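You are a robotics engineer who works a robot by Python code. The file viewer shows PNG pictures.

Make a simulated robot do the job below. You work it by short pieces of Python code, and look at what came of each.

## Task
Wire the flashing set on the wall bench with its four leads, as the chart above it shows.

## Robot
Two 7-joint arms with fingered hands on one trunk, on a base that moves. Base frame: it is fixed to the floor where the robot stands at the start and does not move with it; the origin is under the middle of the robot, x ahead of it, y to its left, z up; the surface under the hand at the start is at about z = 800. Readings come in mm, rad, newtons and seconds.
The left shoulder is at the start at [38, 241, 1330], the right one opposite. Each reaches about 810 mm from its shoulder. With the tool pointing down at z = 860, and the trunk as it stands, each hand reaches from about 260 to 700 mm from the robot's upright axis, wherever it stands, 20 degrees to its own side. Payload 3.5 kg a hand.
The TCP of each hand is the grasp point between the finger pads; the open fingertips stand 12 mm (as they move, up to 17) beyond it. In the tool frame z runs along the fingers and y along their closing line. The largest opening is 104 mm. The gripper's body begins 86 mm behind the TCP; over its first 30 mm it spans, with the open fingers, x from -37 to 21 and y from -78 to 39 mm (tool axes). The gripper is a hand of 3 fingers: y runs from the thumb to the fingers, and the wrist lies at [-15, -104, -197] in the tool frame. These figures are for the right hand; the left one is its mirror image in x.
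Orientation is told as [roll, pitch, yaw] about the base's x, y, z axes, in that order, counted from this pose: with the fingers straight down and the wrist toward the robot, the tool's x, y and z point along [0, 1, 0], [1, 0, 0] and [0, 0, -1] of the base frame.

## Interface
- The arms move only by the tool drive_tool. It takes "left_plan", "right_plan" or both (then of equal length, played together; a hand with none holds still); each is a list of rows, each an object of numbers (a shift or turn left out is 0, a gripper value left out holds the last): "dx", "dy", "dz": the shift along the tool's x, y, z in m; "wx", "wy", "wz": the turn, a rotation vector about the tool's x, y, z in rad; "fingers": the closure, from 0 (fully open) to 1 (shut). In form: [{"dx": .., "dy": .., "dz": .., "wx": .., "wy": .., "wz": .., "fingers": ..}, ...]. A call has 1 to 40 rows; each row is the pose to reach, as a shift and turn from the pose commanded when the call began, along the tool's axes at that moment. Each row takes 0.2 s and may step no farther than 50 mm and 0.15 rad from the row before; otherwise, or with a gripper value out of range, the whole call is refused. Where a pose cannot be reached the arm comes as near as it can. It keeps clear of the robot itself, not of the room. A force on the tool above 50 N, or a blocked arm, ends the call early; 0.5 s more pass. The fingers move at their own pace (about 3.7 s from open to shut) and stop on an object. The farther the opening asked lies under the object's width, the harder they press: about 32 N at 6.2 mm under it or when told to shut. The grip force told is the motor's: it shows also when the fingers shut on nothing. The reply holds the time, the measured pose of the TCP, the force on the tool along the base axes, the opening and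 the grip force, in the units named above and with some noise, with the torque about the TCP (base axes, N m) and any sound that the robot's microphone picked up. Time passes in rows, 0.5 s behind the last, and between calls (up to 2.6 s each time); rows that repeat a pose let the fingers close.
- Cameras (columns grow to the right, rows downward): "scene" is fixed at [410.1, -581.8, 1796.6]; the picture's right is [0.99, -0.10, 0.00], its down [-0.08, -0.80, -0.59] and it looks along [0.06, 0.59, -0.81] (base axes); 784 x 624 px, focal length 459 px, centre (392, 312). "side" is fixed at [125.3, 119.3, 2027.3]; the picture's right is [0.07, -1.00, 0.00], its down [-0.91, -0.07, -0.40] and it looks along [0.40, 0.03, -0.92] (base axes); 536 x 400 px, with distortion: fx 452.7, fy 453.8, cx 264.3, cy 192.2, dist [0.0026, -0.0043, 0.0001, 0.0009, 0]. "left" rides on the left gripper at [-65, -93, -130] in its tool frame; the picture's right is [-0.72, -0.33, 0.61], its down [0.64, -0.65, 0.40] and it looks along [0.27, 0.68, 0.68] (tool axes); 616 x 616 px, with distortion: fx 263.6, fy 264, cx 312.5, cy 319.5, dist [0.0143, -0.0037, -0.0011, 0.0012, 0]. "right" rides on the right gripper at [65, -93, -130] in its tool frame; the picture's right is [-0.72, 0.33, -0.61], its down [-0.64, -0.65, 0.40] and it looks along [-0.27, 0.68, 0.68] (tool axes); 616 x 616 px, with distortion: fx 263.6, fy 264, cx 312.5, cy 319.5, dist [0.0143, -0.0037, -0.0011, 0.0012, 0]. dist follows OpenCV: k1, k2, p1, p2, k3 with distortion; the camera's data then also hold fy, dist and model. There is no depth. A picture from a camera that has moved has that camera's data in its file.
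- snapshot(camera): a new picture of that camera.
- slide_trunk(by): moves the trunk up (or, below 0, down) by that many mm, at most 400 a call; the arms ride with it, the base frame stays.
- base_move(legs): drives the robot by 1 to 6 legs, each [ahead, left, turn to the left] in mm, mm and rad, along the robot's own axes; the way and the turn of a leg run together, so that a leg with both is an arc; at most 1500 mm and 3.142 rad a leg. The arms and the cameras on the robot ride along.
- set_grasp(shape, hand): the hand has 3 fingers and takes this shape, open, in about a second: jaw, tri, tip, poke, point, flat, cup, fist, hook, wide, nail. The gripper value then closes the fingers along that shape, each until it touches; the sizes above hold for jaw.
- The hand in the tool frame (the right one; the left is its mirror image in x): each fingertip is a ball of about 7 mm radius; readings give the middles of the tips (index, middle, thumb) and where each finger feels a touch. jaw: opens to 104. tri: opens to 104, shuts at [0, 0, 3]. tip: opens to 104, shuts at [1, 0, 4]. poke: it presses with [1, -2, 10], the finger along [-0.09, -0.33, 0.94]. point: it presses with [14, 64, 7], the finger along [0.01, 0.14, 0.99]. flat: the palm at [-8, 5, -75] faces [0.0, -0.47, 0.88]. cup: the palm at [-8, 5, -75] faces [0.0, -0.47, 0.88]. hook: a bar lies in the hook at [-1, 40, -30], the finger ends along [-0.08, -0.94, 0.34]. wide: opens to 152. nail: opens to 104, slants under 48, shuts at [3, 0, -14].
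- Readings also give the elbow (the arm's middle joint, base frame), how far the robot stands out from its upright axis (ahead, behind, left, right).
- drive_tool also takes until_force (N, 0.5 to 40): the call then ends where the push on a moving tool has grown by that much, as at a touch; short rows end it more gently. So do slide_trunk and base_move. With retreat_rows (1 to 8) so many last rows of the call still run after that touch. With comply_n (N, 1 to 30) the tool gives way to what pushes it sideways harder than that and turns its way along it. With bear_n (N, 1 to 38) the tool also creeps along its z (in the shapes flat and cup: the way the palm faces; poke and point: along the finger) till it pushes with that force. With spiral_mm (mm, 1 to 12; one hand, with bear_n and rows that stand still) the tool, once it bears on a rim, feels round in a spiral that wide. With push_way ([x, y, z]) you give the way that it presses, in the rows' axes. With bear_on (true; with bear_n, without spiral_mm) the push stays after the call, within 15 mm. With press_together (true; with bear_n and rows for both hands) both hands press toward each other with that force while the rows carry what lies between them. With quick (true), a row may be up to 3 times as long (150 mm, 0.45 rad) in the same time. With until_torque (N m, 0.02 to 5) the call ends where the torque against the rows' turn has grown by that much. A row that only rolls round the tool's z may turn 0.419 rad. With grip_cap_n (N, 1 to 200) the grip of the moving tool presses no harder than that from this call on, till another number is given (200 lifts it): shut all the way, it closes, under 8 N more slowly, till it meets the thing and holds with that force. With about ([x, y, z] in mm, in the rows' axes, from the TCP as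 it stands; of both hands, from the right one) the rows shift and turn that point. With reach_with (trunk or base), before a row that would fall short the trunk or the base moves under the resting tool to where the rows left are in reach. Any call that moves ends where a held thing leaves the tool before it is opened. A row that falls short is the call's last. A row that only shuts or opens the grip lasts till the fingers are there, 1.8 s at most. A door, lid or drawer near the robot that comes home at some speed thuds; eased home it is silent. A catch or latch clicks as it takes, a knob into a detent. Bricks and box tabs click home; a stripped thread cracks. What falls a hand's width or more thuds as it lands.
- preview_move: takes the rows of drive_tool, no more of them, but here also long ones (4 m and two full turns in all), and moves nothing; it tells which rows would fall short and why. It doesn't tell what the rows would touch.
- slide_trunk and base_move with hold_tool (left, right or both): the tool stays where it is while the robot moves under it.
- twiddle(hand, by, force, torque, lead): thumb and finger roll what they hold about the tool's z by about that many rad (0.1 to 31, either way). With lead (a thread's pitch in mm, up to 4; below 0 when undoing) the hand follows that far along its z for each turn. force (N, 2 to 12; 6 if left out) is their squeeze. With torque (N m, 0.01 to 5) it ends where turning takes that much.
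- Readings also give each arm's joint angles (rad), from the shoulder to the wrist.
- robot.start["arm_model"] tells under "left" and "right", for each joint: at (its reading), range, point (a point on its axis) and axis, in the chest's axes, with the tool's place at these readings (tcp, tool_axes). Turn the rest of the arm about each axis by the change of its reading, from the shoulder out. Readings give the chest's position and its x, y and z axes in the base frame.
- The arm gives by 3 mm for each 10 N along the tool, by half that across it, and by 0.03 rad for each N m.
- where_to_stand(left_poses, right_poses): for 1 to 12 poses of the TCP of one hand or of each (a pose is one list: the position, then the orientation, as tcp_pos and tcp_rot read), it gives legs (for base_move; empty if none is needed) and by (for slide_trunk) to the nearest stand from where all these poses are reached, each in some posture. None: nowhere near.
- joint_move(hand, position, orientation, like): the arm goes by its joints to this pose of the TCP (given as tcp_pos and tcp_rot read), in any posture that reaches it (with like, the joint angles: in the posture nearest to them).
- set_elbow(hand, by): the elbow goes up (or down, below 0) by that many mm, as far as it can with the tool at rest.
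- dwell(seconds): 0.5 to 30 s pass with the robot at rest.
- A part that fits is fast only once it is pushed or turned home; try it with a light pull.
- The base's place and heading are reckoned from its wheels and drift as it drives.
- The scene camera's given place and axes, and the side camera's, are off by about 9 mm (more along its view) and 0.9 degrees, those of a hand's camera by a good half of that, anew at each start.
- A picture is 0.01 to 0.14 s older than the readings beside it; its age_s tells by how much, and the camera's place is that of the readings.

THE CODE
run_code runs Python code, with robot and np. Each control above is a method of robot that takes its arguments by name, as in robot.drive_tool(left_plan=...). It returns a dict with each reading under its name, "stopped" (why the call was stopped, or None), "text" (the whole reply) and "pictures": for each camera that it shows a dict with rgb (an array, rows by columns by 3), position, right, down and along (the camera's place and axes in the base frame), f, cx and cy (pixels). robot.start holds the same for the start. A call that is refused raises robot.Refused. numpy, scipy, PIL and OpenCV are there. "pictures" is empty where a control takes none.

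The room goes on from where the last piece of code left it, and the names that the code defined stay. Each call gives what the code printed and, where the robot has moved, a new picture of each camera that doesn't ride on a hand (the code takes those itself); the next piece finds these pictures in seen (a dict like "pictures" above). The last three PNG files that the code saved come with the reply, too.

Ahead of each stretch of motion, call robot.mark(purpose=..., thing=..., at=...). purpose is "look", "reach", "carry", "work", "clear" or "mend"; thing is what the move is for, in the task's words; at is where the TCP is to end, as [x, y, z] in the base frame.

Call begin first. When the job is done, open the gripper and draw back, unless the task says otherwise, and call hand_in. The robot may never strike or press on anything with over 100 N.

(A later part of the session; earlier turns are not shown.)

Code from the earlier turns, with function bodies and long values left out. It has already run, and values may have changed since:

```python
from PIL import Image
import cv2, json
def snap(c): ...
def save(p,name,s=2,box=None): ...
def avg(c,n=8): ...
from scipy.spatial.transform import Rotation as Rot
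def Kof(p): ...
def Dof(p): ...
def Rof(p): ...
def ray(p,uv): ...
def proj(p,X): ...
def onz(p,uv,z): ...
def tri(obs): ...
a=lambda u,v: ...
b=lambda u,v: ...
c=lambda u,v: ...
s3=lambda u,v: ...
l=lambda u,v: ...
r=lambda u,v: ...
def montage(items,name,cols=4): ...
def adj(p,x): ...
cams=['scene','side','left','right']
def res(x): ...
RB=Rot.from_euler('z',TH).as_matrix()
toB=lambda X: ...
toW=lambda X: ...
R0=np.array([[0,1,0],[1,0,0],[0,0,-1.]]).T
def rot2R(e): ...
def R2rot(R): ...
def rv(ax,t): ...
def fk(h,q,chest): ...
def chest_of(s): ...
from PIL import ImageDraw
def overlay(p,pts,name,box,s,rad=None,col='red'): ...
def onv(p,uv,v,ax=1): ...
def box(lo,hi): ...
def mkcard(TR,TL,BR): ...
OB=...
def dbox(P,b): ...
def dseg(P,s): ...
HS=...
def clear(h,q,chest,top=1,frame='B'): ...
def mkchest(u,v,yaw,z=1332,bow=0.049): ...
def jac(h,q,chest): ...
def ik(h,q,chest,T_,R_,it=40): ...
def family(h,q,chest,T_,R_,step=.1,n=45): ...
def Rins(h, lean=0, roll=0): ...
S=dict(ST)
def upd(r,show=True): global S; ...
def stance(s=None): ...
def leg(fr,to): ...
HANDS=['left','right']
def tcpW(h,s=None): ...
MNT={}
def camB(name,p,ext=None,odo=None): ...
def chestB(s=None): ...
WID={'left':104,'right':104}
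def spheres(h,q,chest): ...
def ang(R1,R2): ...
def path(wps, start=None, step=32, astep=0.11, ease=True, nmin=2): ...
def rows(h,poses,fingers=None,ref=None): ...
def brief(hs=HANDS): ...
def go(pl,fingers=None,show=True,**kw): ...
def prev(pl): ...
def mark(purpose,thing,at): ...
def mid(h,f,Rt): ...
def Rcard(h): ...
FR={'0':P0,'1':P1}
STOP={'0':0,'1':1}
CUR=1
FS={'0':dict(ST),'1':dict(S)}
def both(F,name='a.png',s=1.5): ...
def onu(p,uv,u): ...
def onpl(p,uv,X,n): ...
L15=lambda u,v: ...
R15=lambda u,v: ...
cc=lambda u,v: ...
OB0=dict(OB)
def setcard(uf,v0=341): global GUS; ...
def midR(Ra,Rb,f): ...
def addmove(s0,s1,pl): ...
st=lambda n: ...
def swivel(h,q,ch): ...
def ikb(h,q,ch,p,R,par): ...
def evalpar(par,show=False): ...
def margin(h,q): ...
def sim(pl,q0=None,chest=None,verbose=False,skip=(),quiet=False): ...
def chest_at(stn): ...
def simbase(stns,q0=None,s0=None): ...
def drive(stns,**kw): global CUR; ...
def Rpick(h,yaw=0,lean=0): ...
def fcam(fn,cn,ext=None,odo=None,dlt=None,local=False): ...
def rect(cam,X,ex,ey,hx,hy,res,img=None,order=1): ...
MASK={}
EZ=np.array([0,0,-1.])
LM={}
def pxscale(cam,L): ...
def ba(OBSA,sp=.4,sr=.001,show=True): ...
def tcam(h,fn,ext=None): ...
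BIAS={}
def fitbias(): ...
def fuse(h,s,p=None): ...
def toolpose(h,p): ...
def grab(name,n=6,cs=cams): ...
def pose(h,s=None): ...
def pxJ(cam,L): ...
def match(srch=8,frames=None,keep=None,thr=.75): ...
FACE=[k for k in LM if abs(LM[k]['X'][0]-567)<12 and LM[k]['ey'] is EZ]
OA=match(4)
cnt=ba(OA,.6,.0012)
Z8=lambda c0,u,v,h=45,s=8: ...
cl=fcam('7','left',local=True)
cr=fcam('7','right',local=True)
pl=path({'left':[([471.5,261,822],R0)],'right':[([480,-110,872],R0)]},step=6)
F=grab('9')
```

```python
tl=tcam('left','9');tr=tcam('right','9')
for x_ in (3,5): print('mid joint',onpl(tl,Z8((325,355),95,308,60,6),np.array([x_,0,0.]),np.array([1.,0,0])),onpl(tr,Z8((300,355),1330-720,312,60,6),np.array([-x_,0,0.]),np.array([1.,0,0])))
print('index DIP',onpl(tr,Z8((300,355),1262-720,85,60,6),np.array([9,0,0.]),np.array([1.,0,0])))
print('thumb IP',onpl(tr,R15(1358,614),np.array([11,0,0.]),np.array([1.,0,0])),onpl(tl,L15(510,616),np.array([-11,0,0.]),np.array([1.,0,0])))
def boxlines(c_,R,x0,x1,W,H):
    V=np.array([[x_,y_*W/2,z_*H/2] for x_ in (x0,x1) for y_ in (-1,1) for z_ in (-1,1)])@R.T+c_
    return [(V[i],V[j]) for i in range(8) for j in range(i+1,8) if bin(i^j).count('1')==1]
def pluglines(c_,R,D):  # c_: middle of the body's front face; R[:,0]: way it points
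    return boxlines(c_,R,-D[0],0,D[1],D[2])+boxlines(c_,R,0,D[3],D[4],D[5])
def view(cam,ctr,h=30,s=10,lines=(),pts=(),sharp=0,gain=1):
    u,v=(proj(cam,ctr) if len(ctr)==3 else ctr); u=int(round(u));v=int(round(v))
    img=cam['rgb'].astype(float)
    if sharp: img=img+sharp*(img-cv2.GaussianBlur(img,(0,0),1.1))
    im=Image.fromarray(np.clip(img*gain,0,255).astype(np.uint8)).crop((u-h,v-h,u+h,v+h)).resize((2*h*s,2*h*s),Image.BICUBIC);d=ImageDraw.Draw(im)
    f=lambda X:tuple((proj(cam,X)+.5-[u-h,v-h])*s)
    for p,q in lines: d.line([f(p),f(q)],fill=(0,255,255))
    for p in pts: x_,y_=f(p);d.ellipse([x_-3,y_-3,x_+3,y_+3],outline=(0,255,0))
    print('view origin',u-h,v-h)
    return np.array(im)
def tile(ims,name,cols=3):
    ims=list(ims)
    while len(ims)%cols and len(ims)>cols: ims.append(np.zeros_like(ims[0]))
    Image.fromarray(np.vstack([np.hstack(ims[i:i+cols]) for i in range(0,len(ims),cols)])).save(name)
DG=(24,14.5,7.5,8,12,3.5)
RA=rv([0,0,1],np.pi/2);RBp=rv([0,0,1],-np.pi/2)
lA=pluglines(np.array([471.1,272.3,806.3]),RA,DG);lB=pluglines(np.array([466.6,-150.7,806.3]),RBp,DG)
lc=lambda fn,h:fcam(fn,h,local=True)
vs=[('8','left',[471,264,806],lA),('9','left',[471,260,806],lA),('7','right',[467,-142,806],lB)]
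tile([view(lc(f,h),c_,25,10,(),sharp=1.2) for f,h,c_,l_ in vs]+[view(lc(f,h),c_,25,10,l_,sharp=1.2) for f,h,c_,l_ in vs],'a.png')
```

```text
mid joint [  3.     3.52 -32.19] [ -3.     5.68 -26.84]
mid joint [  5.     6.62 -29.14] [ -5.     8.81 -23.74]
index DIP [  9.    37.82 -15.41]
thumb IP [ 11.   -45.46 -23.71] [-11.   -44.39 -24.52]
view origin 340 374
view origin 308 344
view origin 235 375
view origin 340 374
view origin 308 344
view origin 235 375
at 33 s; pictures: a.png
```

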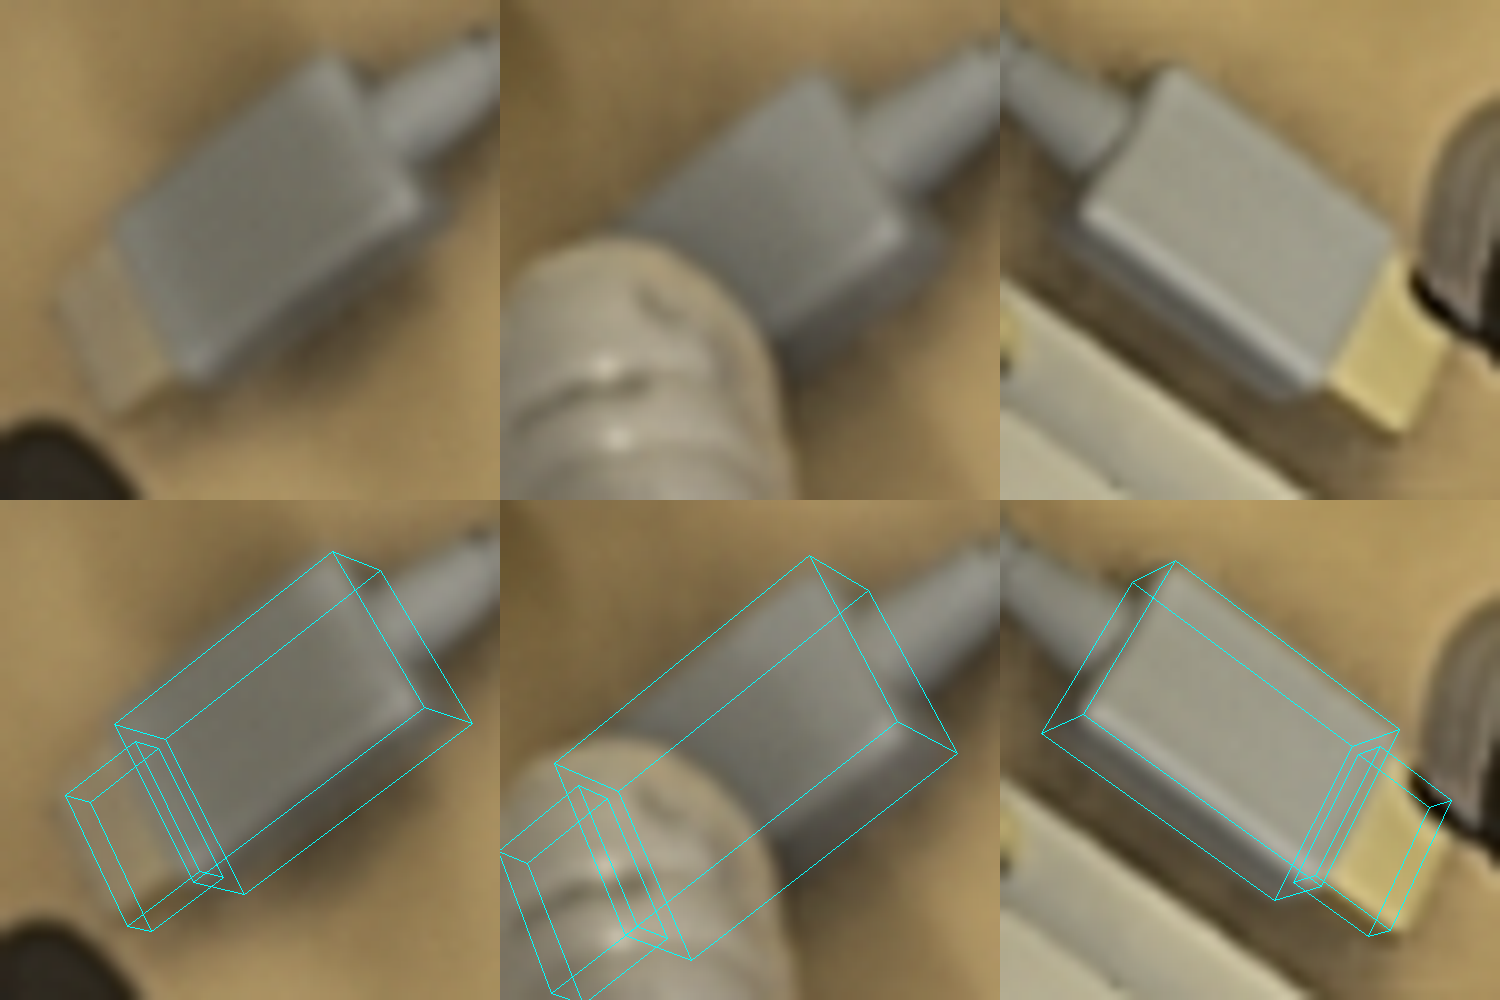

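```python
PIN={'left':np.array([-2.4,0,-14.8]),'right':np.array([2.4,0,-14.8])}
def spheres(h,q,chest):
    T,R,J,A=fk(h,q,chest); m=np.array([1 if h=='right' else -1,1,1]); w=WID[h]
    N=[];P=[];r_=[]
    for t in (0.3,0.55,0.8): N.append('upper');P.append(J[1]+(J[3]-J[1])*t);r_.append(55)
    N.append('elbow');P.append(J[3]);r_.append(58)
    for t in np.linspace(0,.88,10): N.append('fore');P.append(J[4]+(J[5]-J[4])*t);r_.append(42)
    N.append('wrist');P.append(J[5]);r_.append(46)
    for n,p,rr in HS[:8]+[('fing',[4,34+.4*w,-36],11),('dip',[2,22+.5*w,-19],8),('thumb',[2,-32-.5*w,-24],10),('tip',[2,7+w/2,-14.5],7),('ttip',[2,-8-w/2,-15],7.5),('mid',[-10.5,5,-28],7.5),('mid2',[-13,24,-38],8)]: N.append(n);P.append(T+R@(m*p));r_.append(rr)
    return N,np.array(P),np.array(r_)
def at(h,X,R,off=None): return (np.array(X,float)-R@(PIN[h] if off is None else off),R)
def pinch(h): T,R=pose(h); return T+R@PIN[h]
A=tri([(lc('8','left'),np.array([340+33.0-.5,374+5.0-.5])),(lc('9','left'),np.array([308+31.5-.5,344+6.6-.5]))]);print(A)
RpL=Rpick('left',0,-.3)
pl=path({'left':[at('left',[472,254.5,818],RpL)]},step=10,astep=.08);sim(pl)
mark('reach','grey lead',at('left',[472,254.5,809],RpL)[0])
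pl['left']+=[at('left',[472,254.5,z],RpL) for z in np.arange(816,803,-1.5)]
go(pl,until_force=2.5);print(pinch('left'));F=grab('10')
tile([view(lc('10','left'),(325,355),50,8,sharp=1)],'a.png')
```

```text
(array([481.48, 250.35, 804.43]), [array([ 0.1, -0. ]), array([-0.1,  0.1])])
left 6 rows, unreached 0 margin (0.62, 2, 5) dq 0.09 end q [ 0.5   0.22 -0.61  1.11 -0.18 -0.96  0.58] elbow [ 118.  320. 1072.] [(11.8, 'table', 'ttip', 5), (27.5, 'card', 'wrist', 0), (42.1, 'psu', 'fing', 5), (110.9, 'gus', 'fore', 0)]
arm-arm 180
t 36.2 stopped stopped in row 15 (left hand): the force on the tool changed by as much as was asked; the commanded pose now lies on the row's line, as far along as the tool got stance [-69.9   29.54  -0.01] chest z 1330.8
  | left_touch: [[-6.4, 17.1, -6.3], -, -]
  | left joints allow a turn about the tool's z of: [1.222, -0.873]
  | stops so far: 1
  | stopped in row 15 (left hand): the force on the tool changed by as much as was asked; the commanded pose now lies on the row's line, as far along as the tool got
left pos [472.07 260.75 795.22] rpy [0.295, 0.002, 0.002] F [-0.03  0.2   1.  ] M [ 0.   -0.01  0.  ] w 26.2 grip 0.0
   q [ 0.51  0.2  -0.61  1.06 -0.19 -0.92  0.58] elbow [ 118.  316. 1074.] tips [[-1.9, 20.2, -14.5], [9.8, -3.9, -46.5], [-2.1, -21.1, -15.0]]
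[472.12 254.14 808.68]
view origin 275 305
at 36 s; pictures: scene, side, a.png
```

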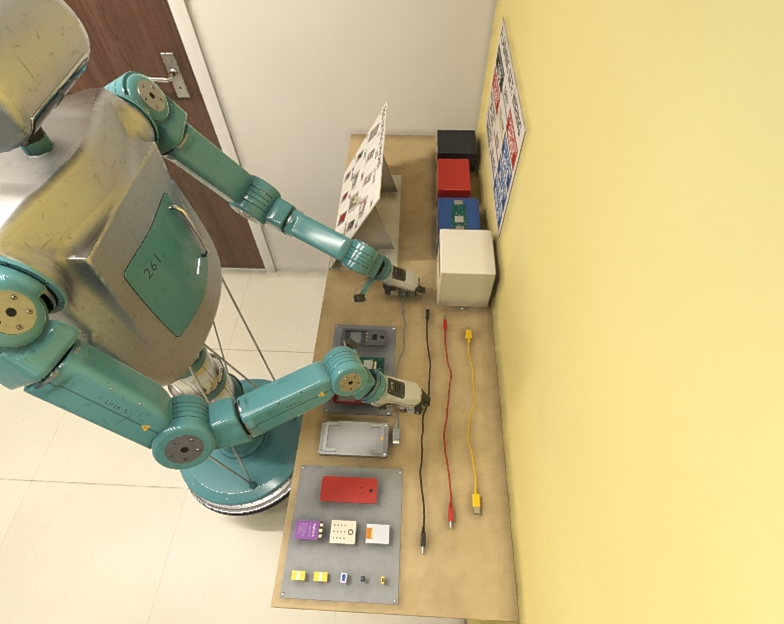

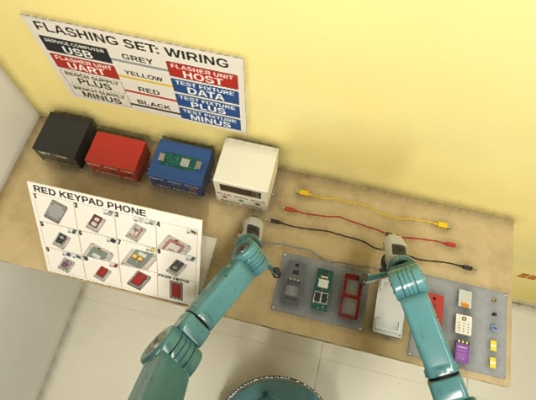

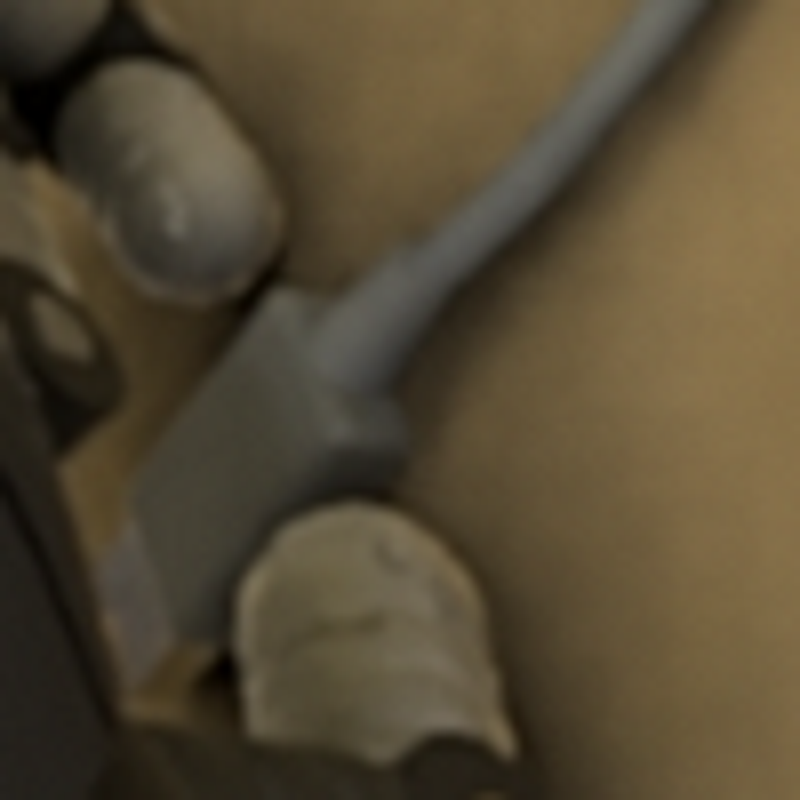

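```python
c10=lc('10','left')
pp=lambda o,s:(lambda u,v:np.array([o[0]+u/s-.5,o[1]+v/s-.5]))
f=pp((275,305),8)
print([onz(c10,f(*uv),806.4) for uv in [(280,283),(348,430),(132,485),(180,645)]],[onz(c10,f(*uv),804.3) for uv in [(98,565),(128,700)]])
DG=(24,15,7,8.5,12,2.8)
tile([view(c10,(325,355),50,8,pluglines(np.array([473,273.5,802.9]),RA,DG),pts=[pinch('left')-[0,0,2.3]],sharp=1,gain=1.6)],'a.png')
```

```text
[array([481.26, 250.52, 806.4 ]), array([466.09, 250.3 , 806.4 ]), array([481.24, 274.66, 806.4 ]), array([465.9 , 275.49, 806.4 ])] [array([481.02, 284.62, 804.3 ]), array([468.58, 286.25, 804.3 ])]
view origin 275 305
at 36 s; pictures: a.png
```

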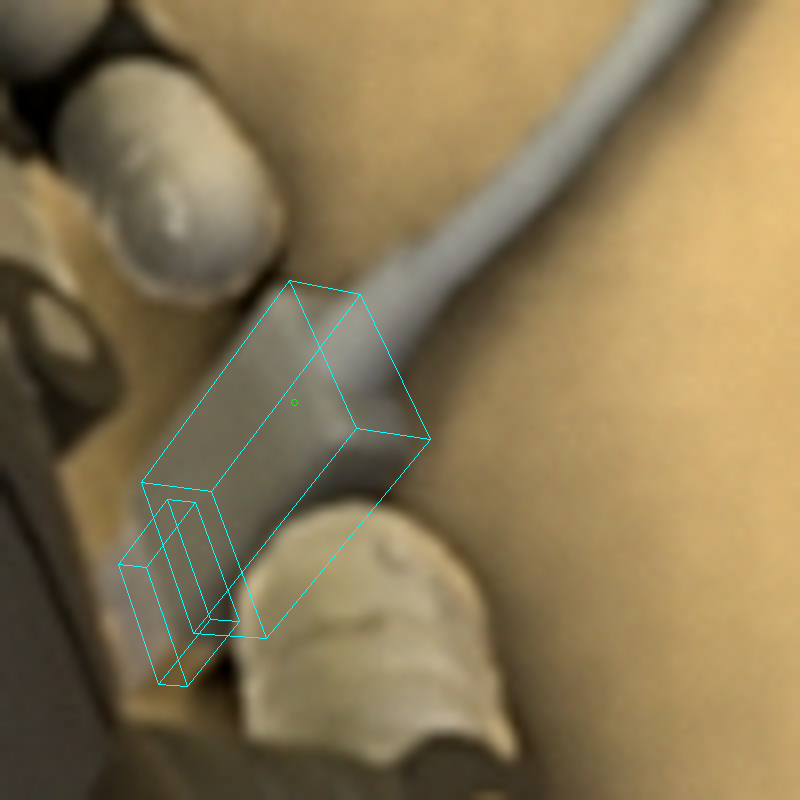

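```python
T,R=pose('left');tg=(T+[1.4,2.4,0],R)
def way(h,d): return [float(v) for v in np.array(d,float)@pose(h)[1]]
go({'left':[tg,tg,tg]},[.75,1,1],grip_cap_n=5,bear_n=3,push_way=way('left',[0,0,-1]));print(pinch('left'));F=grab('11')
tile([view(lc('11','left'),(325,355),50,8,sharp=1,gain=1.6)],'a.png')
```

```text
t 38.2 stopped None stance [-69.9   29.54  -0.01] chest z 1330.9
  | left_mean force: [0.28, 0.54, 2.63]
  | left_touch: [[-2.6, 7.7, -10.1], -, [-2.1, -9.3, -14.3]]
  | right_mean force: [-0.02, 0.04, -0.03]
  | left joints allow a turn about the tool's z of: [1.222, -0.873]
  | stops so far: 1
left pos [473.1  263.78 794.42] rpy [0.296, 0.003, 0.002] F [0.38 0.16 3.2 ] M [-0.05 -0.03  0.  ] w 12.2 grip 5.2
   q [ 0.51  0.21 -0.61  1.05 -0.18 -0.92  0.58] elbow [ 117.  314. 1075.] tips [[-4.0, 13.0, -13.3], [9.7, -4.8, -55.1], [-3.1, -14.7, -14.7]]
[473.16 257.16 807.88]
view origin 275 305
at 38 s; pictures: scene, side, a.png
```

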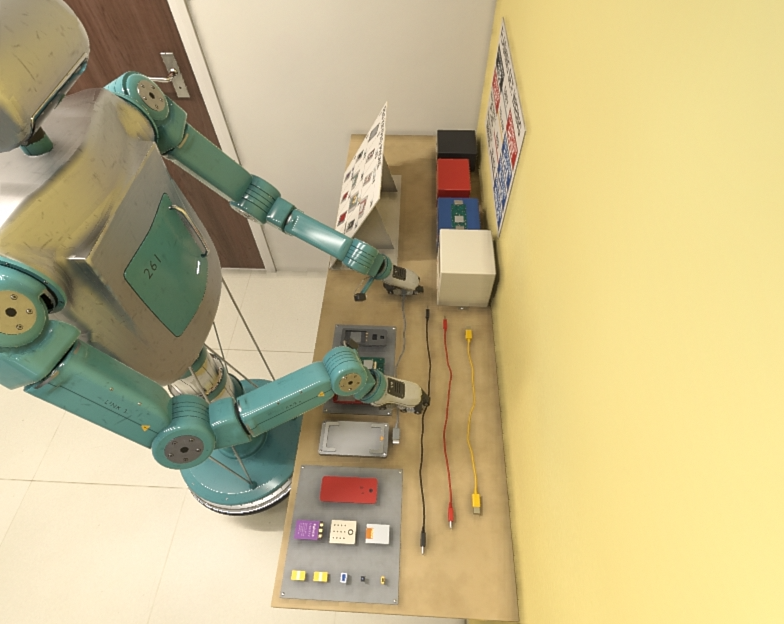

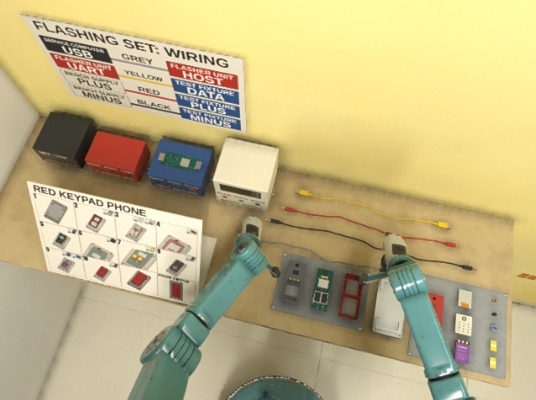

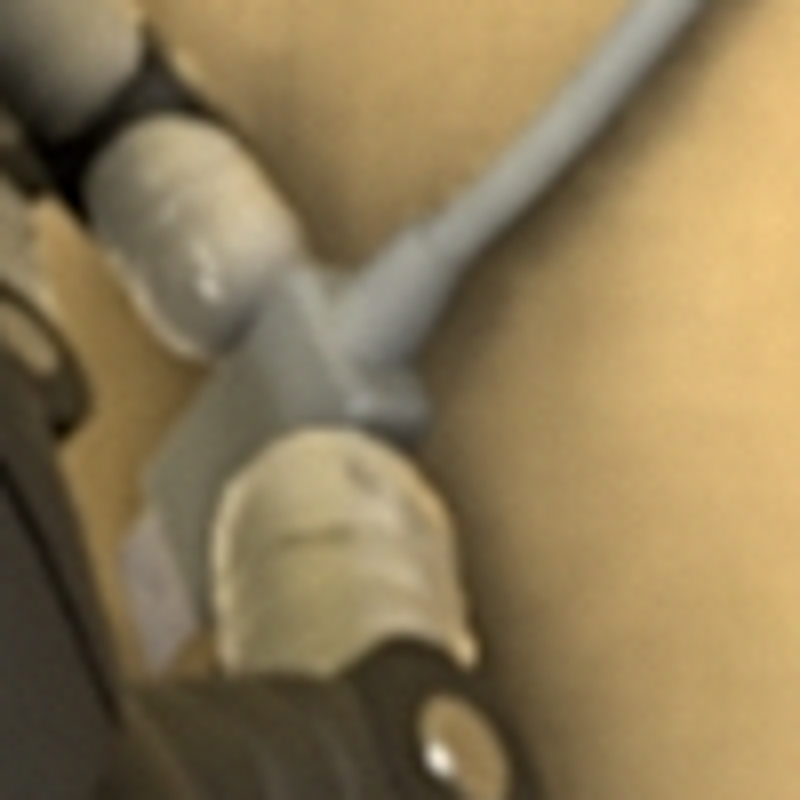

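```python
T,R=pose('left')
first=[(T,R),(T,R),(T+[0,0,6],R),(T+[0,0,14],R)]
pl=path({'left':[at('left',[505,260,985],R)]},start={'left':first[-1]},step=20)
pl['left']=first+pl['left'];sim(pl)
mark('carry','grey lead',pl['left'][-1][0])
go(pl,1,grip_cap_n=18);F=grab('12');both(F)
tile([view(lc('12','left'),(325,355),50,8,sharp=1,gain=1.2),view(lc('11','left'),(325,355),50,8,sharp=1,gain=1.6)],'b.png')
```

```text
left 15 rows, unreached 0 margin (0.6, 6, 14) dq 0.05 end q [ 0.66  0.29 -0.53  1.48  0.02 -1.41  0.37] elbow [ 155.  343. 1104.] [(1.7, 'table', 'tip', 0), (26.9, 'psu', 'fing', 10), (66.7, 'card', 'fore', 0), (146.3, 'gus', 'fore', 7)]
arm-arm 164
t 41.7 stopped None stance [-69.9   29.54  -0.01] chest z 1330.9
  | left_touch: [[-0.9, 7.0, -10.9], -, [-1.6, -8.7, -11.0]]
  | left joints allow a turn about the tool's z of: [1.571, -1.571]
  | stops so far: 1
left pos [504.99 265.87 970.62] rpy [0.297, 0.003, 0.002] F [ 0.14 -0.89  0.6 ] M [-0.02 -0.01  0.  ] w 10.6 grip 8.0
   q [ 0.65  0.28 -0.51  1.48  0.   -1.41  0.35] elbow [ 155.  339. 1104.] tips [[-2.9, 11.6, -12.7], [9.4, -1.8, -59.1], [-3.1, -14.7, -14.7]]
view origin 275 305
view origin 275 305
at 42 s; pictures: scene, side, a.png, b.png
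```

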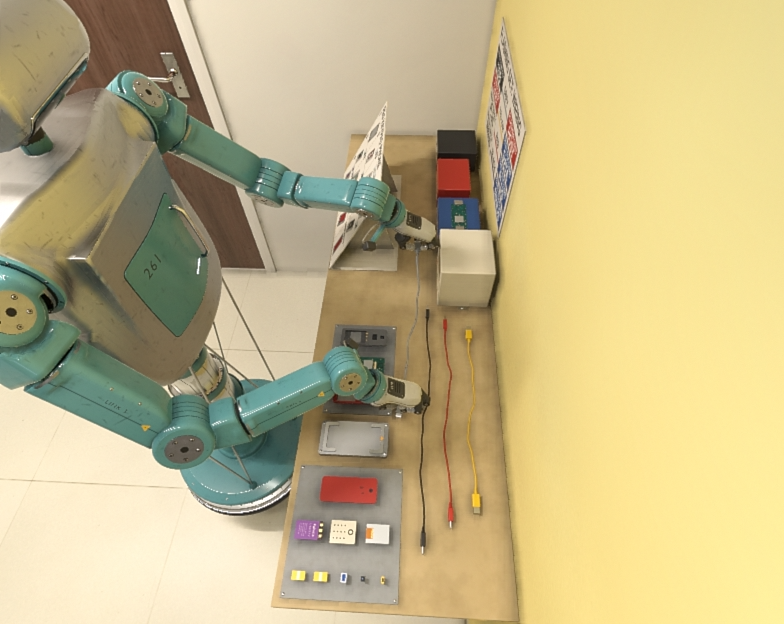

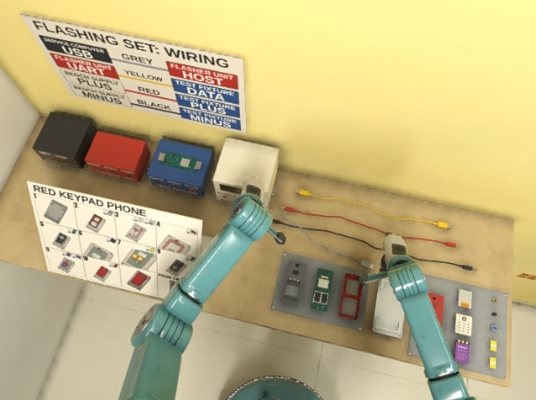

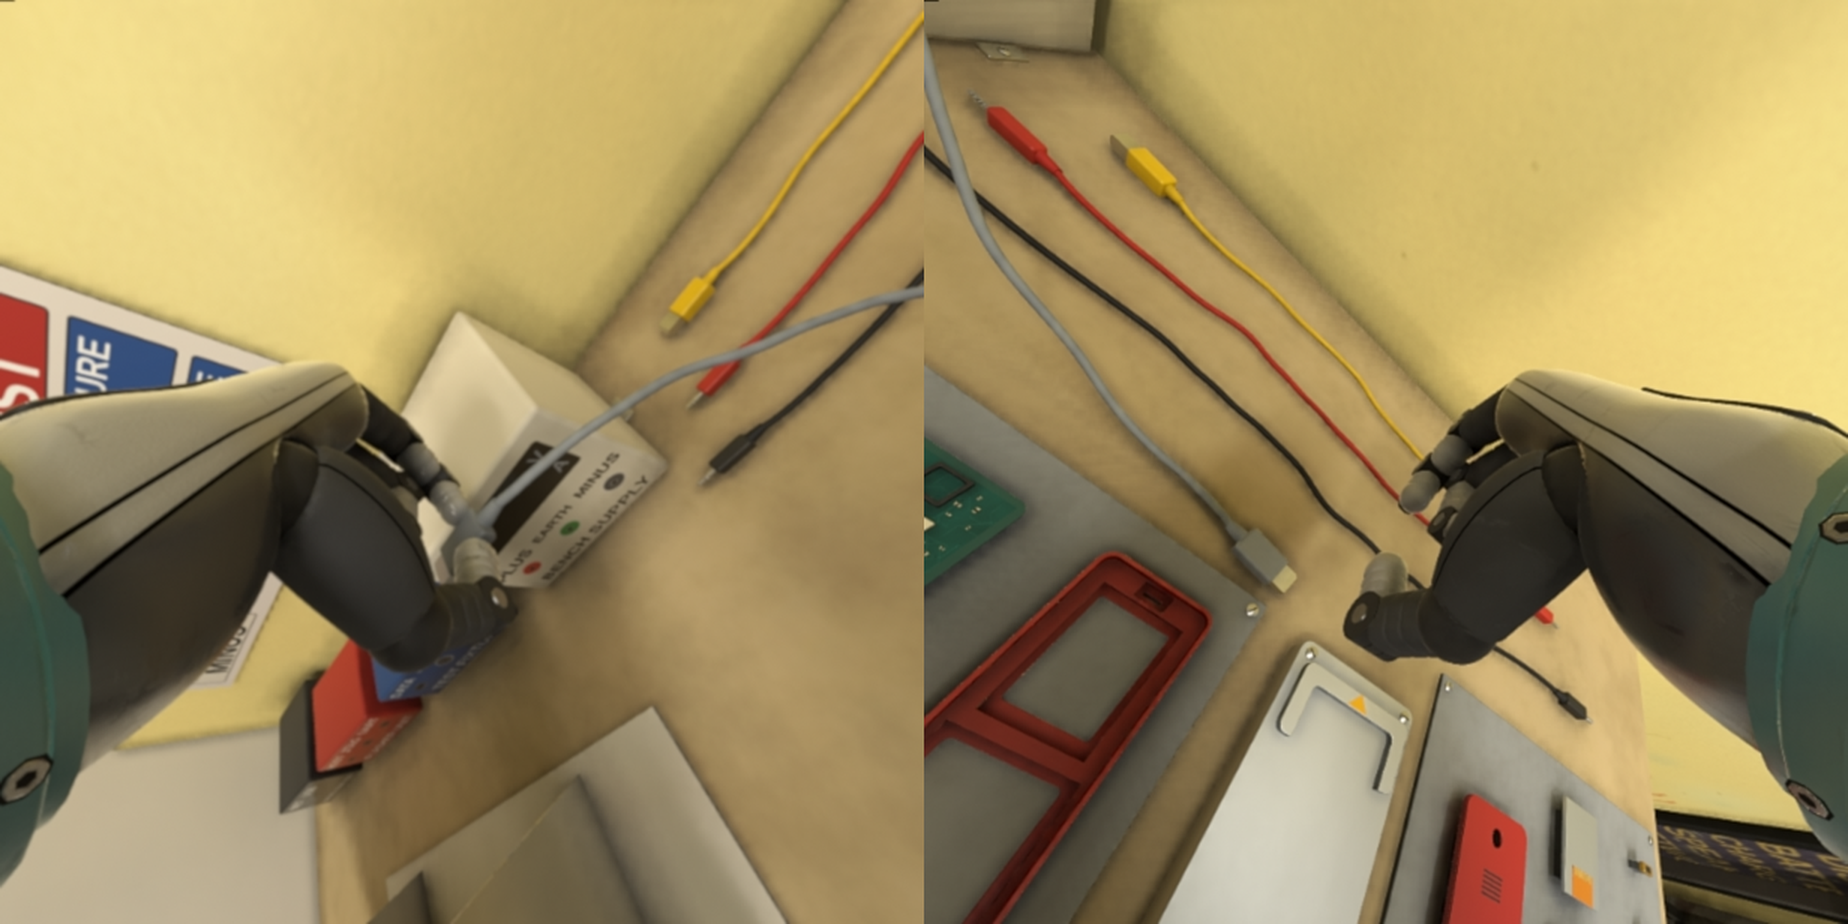

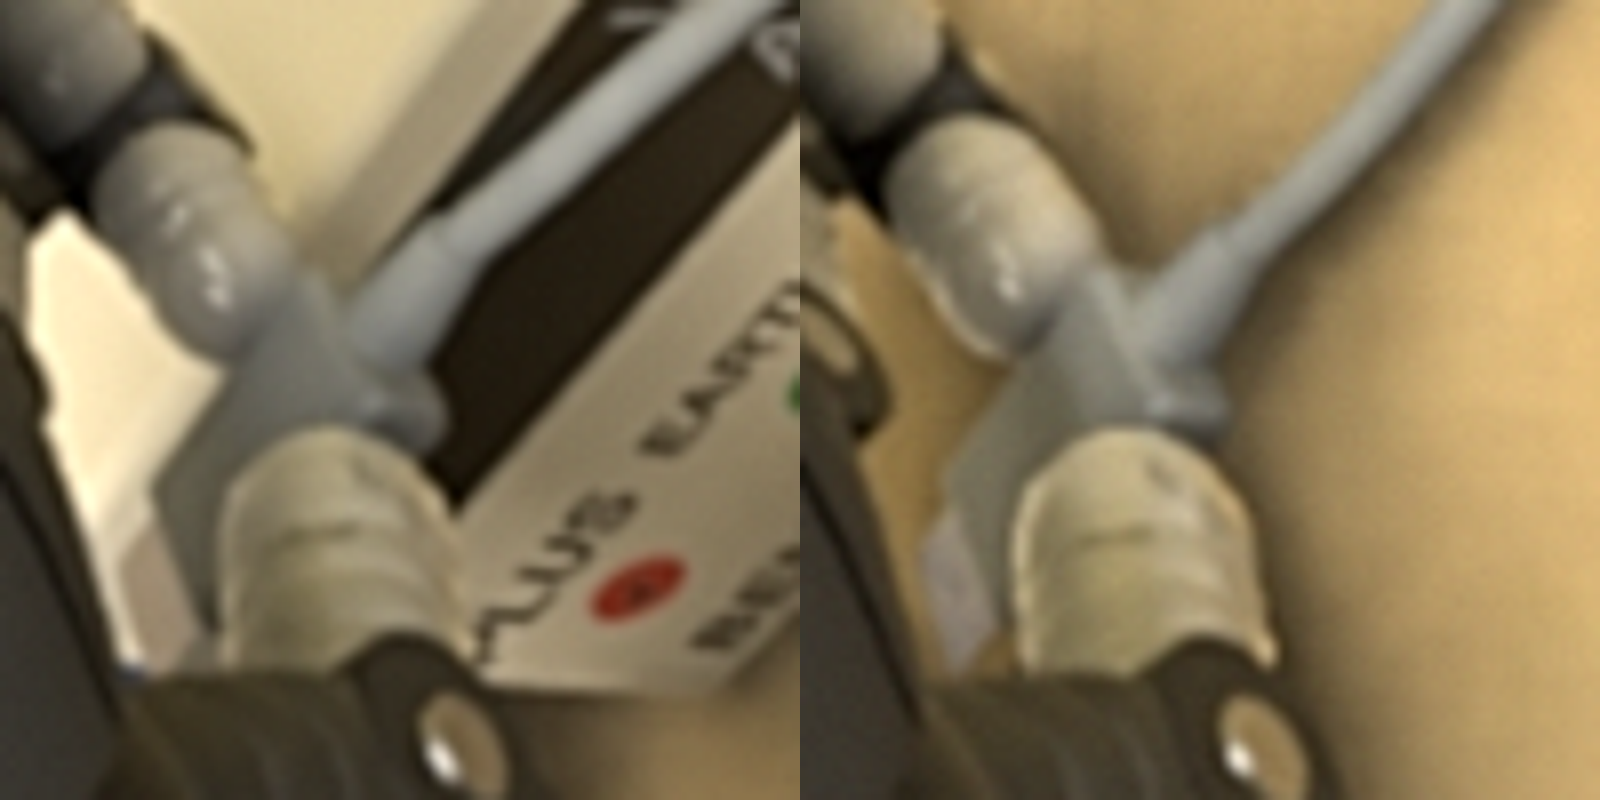

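```python
cr=lc('12','right');print('B',onz(cr,R15(1260,555),806),'black',[onz(cr,R15(*uv),802) for uv in [(1100,295),(1200,372),(1300,468)]])
stn=[stance()+[85,35,0.006]];simbase(stn)
mark('carry','grey lead',pose('left')[0]+[85,35,0])
drive(stn);F=grab('13');both(F)
```

```text
B [473.5  -77.42 806.  ] black [array([539.37,  71.  , 802.  ]), array([543.56,  11.91, 802.  ]), array([536.79, -66.97, 802.  ])]
base path {'left': (np.float64(29.5), 'card', 'fore', 0, np.float64(1.0)), 'right': (np.float64(80.1), 'table', 'ttip', 0, np.float64(0.0))}
t 43.5 stopped None stance [14.66 64.16  0.  ] chest z 1331.7
  | left_touch: [[-0.4, 6.9, -9.9], -, [-0.2, -9.0, -12.3]]
  | stops so far: 1
left pos [590.35 305.05 970.57] rpy [0.297, 0.004, 0.007] F [-0.26 -0.25 -0.1 ] M [ 0.03  0.   -0.02] w 10.7 grip 8.2
   q [ 0.65  0.28 -0.51  1.48  0.   -1.41  0.35] elbow [ 243.  374. 1102.] tips [[-2.9, 11.6, -12.7], [9.4, -1.8, -59.1], [-1.2, -15.2, -14.4]]
right pos [567.72 -70.39 872.1 ] rpy [0.0, -0.004, 0.003] F [ 0.02  1.12 -0.3 ] M [0.01 0.   0.  ] w 26.5 grip 0.0
   q [ 0.54  0.18 -0.6   1.31  0.07 -1.07  0.58] elbow [ 214. -213. 1075.] tips [[1.9, 20.1, -14.2], [-9.3, -3.8, -47.4], [2.3, -21.0, -15.2]]
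at 44 s; pictures: scene, side, a.png
```

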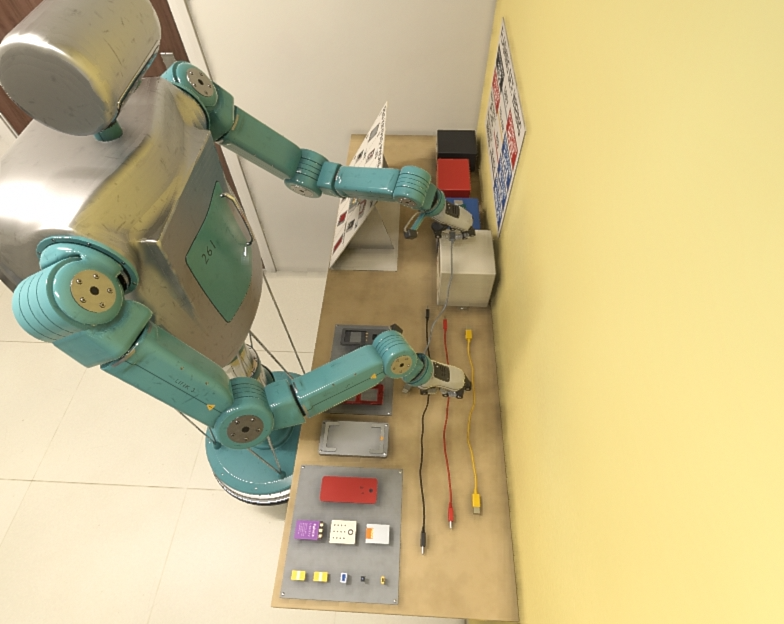

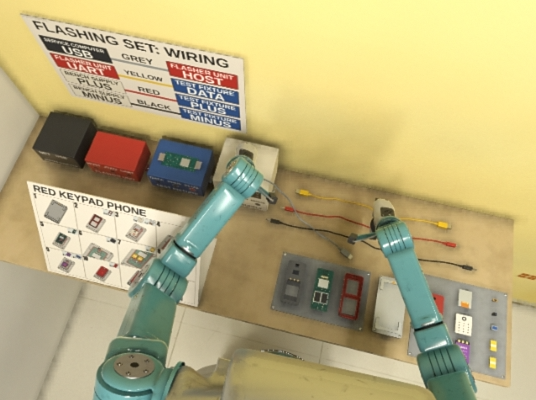

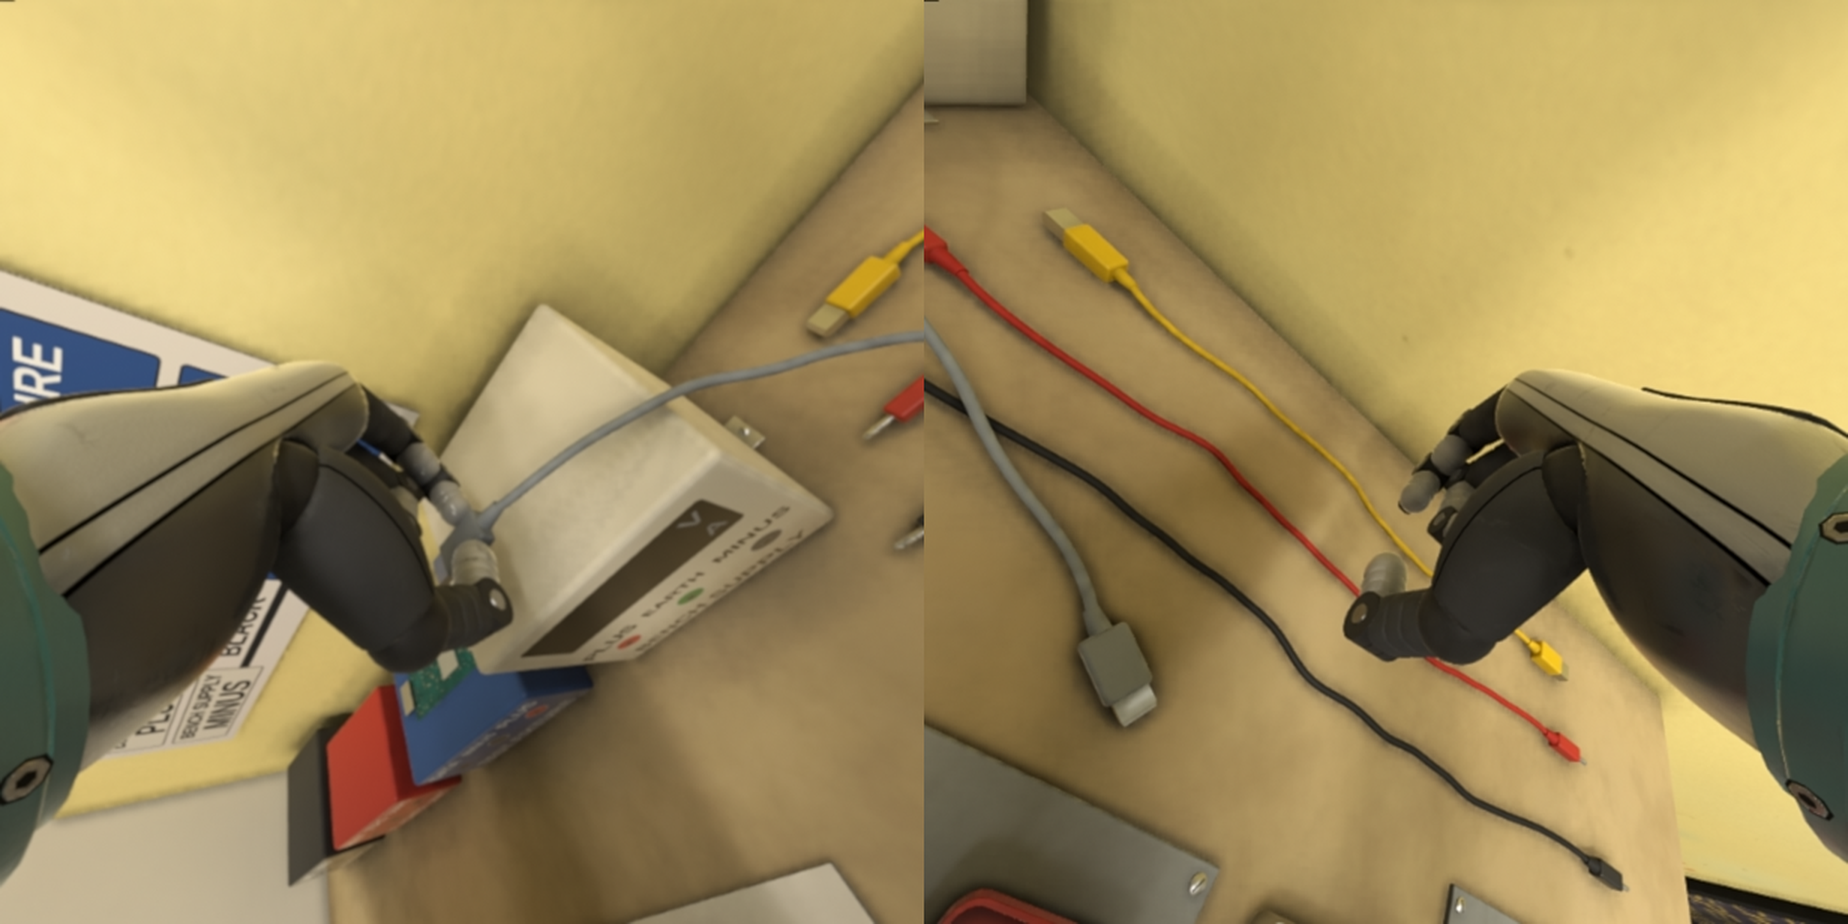

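```python
tile([view(lc('12','left'),(320,360),45,6,sharp=1,gain=1.2),view(lc('13','left'),(320,360),45,6,sharp=1,gain=1.2),view(lc('13','right'),(128,445),45,6,sharp=1)],'a.png')
sc_=avg('scene',10);sd_=avg('side',10)
tile([view(camB('scene',sc_),pinch('left'),35,10,sharp=.7),view(camB('scene',FR['12']['scene']),[505,260,985],35,10,sharp=.7)],'b.png')
```

```text
view origin 275 315
view origin 275 315
view origin 83 400
view origin 415 202
view origin 380 213
at 44 s; pictures: a.png, b.png
```

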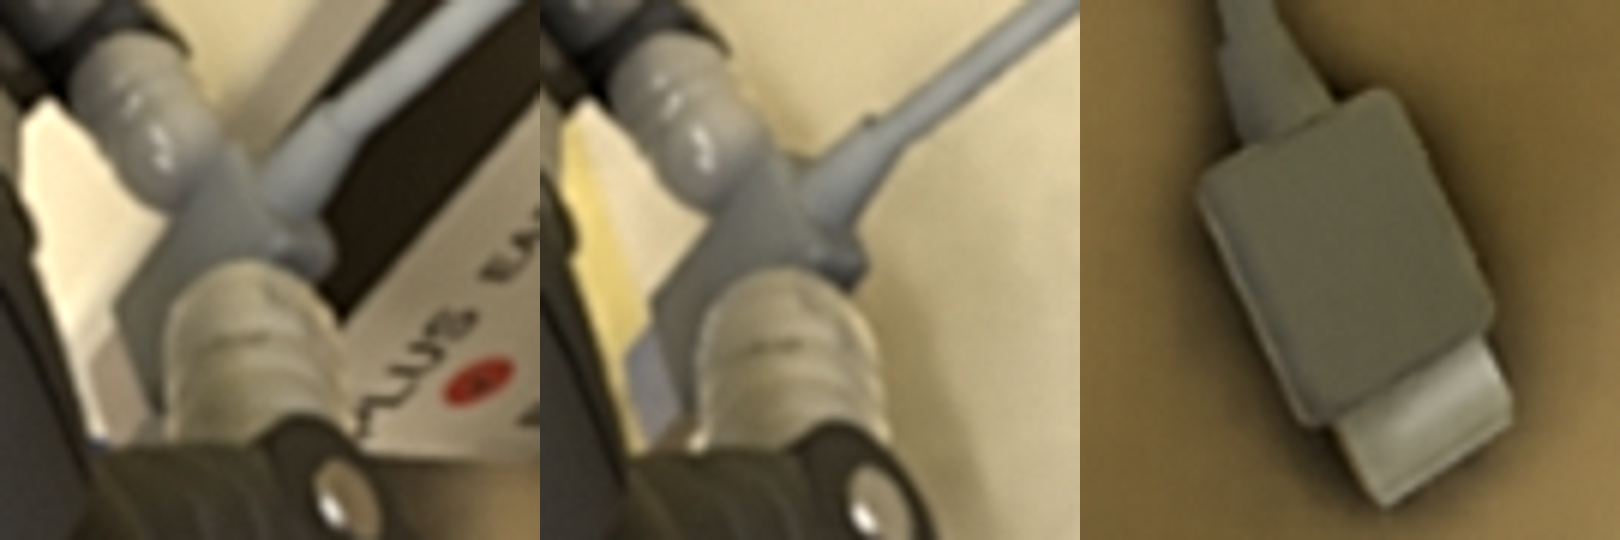

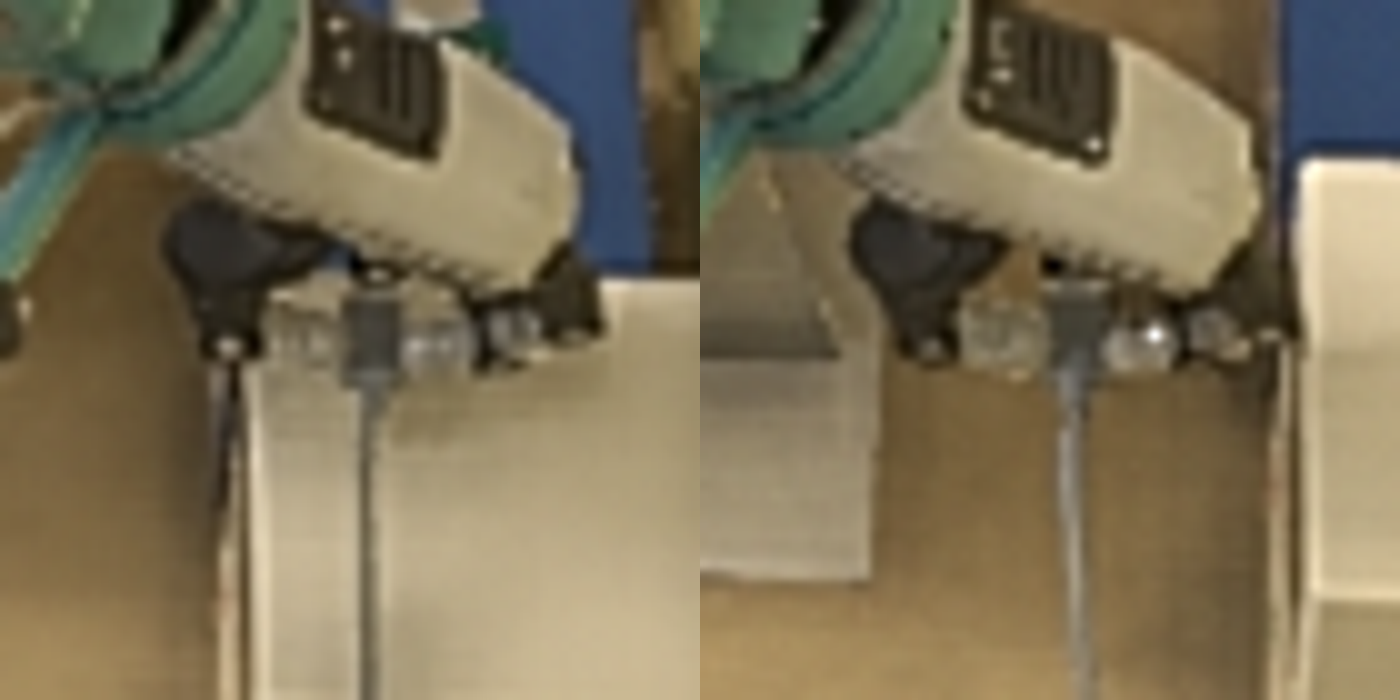

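```python
cr=lc('13','right');f=pp((83,400),6)
Bc=np.array([onz(cr,f(*uv),806.4) for uv in [(310,85),(115,185),(228,430),(418,320)]]);print(Bc)
fr_=Bc[2:].mean(0);d=fr_-Bc[:2].mean(0);print(np.linalg.norm(d));d/=np.linalg.norm(d);yawB=np.arctan2(d[1],d[0])+np.pi/2;print(fr_,yawB)
RpR=Rpick('right',yawB,-.2);X=fr_-d*17.5;X[2]=826
pl=path({'right':[at('right',X,RpR)]},step=18,astep=.08);sim(pl)
mark('reach','grey lead',at('right',[X[0],X[1],808],RpR)[0])
go(pl,.77);print(pinch('right'));F=grab('14')
tile([view(lc('14','right'),(290,370),50,8,sharp=1,gain=1.2)],'a.png');both(F,'b.png')
```

```text
[[505.53 -10.25 806.4 ]
 [490.9   -3.19 806.4 ]
 [479.53 -25.01 806.4 ]
 [493.52 -32.79 806.4 ]]
25.076012647584612
[486.52 -28.9  806.4 ] -0.4850725477619995
right 9 rows, unreached 0 margin (0.27, 2, 8) dq 0.1 end q [ 0.48 -0.14 -0.71  1.03 -0.5  -1.38  1.2 ] elbow [ 195. -114. 1071.] [(19.8, 'table', 'ttip', 8), (88.4, 'wall', 'fing', 0), (148.4, 'psu', 'cam', 8), (228.4, 'card', 'cam', 8)]
arm-arm 118
t 45.8 stopped None stance [14.96 64.2   0.  ] chest z 1331.5
  | left_touch: [[-1.3, 7.0, -10.0], -, [-1.3, -8.8, -12.4]]
  | right joints allow a turn about the tool's z of: [0.175, -2.094]
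  | stops so far: 1
right pos [493.08 -18.62 811.68] rpy [-0.198, 0.004, -0.482] F [-0.39 -0.06 -0.1 ] M [-0.    0.01 -0.02] w 24.7 grip 0.1
   q [ 0.53 -0.08 -0.84  1.03 -0.37 -1.42  1.27] elbow [ 208. -129. 1075.] tips [[1.9, 19.4, -14.2], [-9.3, -3.8, -47.4], [3.0, -20.5, -14.3]]
[495.57 -13.98 825.72]
view origin 240 320
at 46 s; pictures: scene, side, a.png, b.png
```

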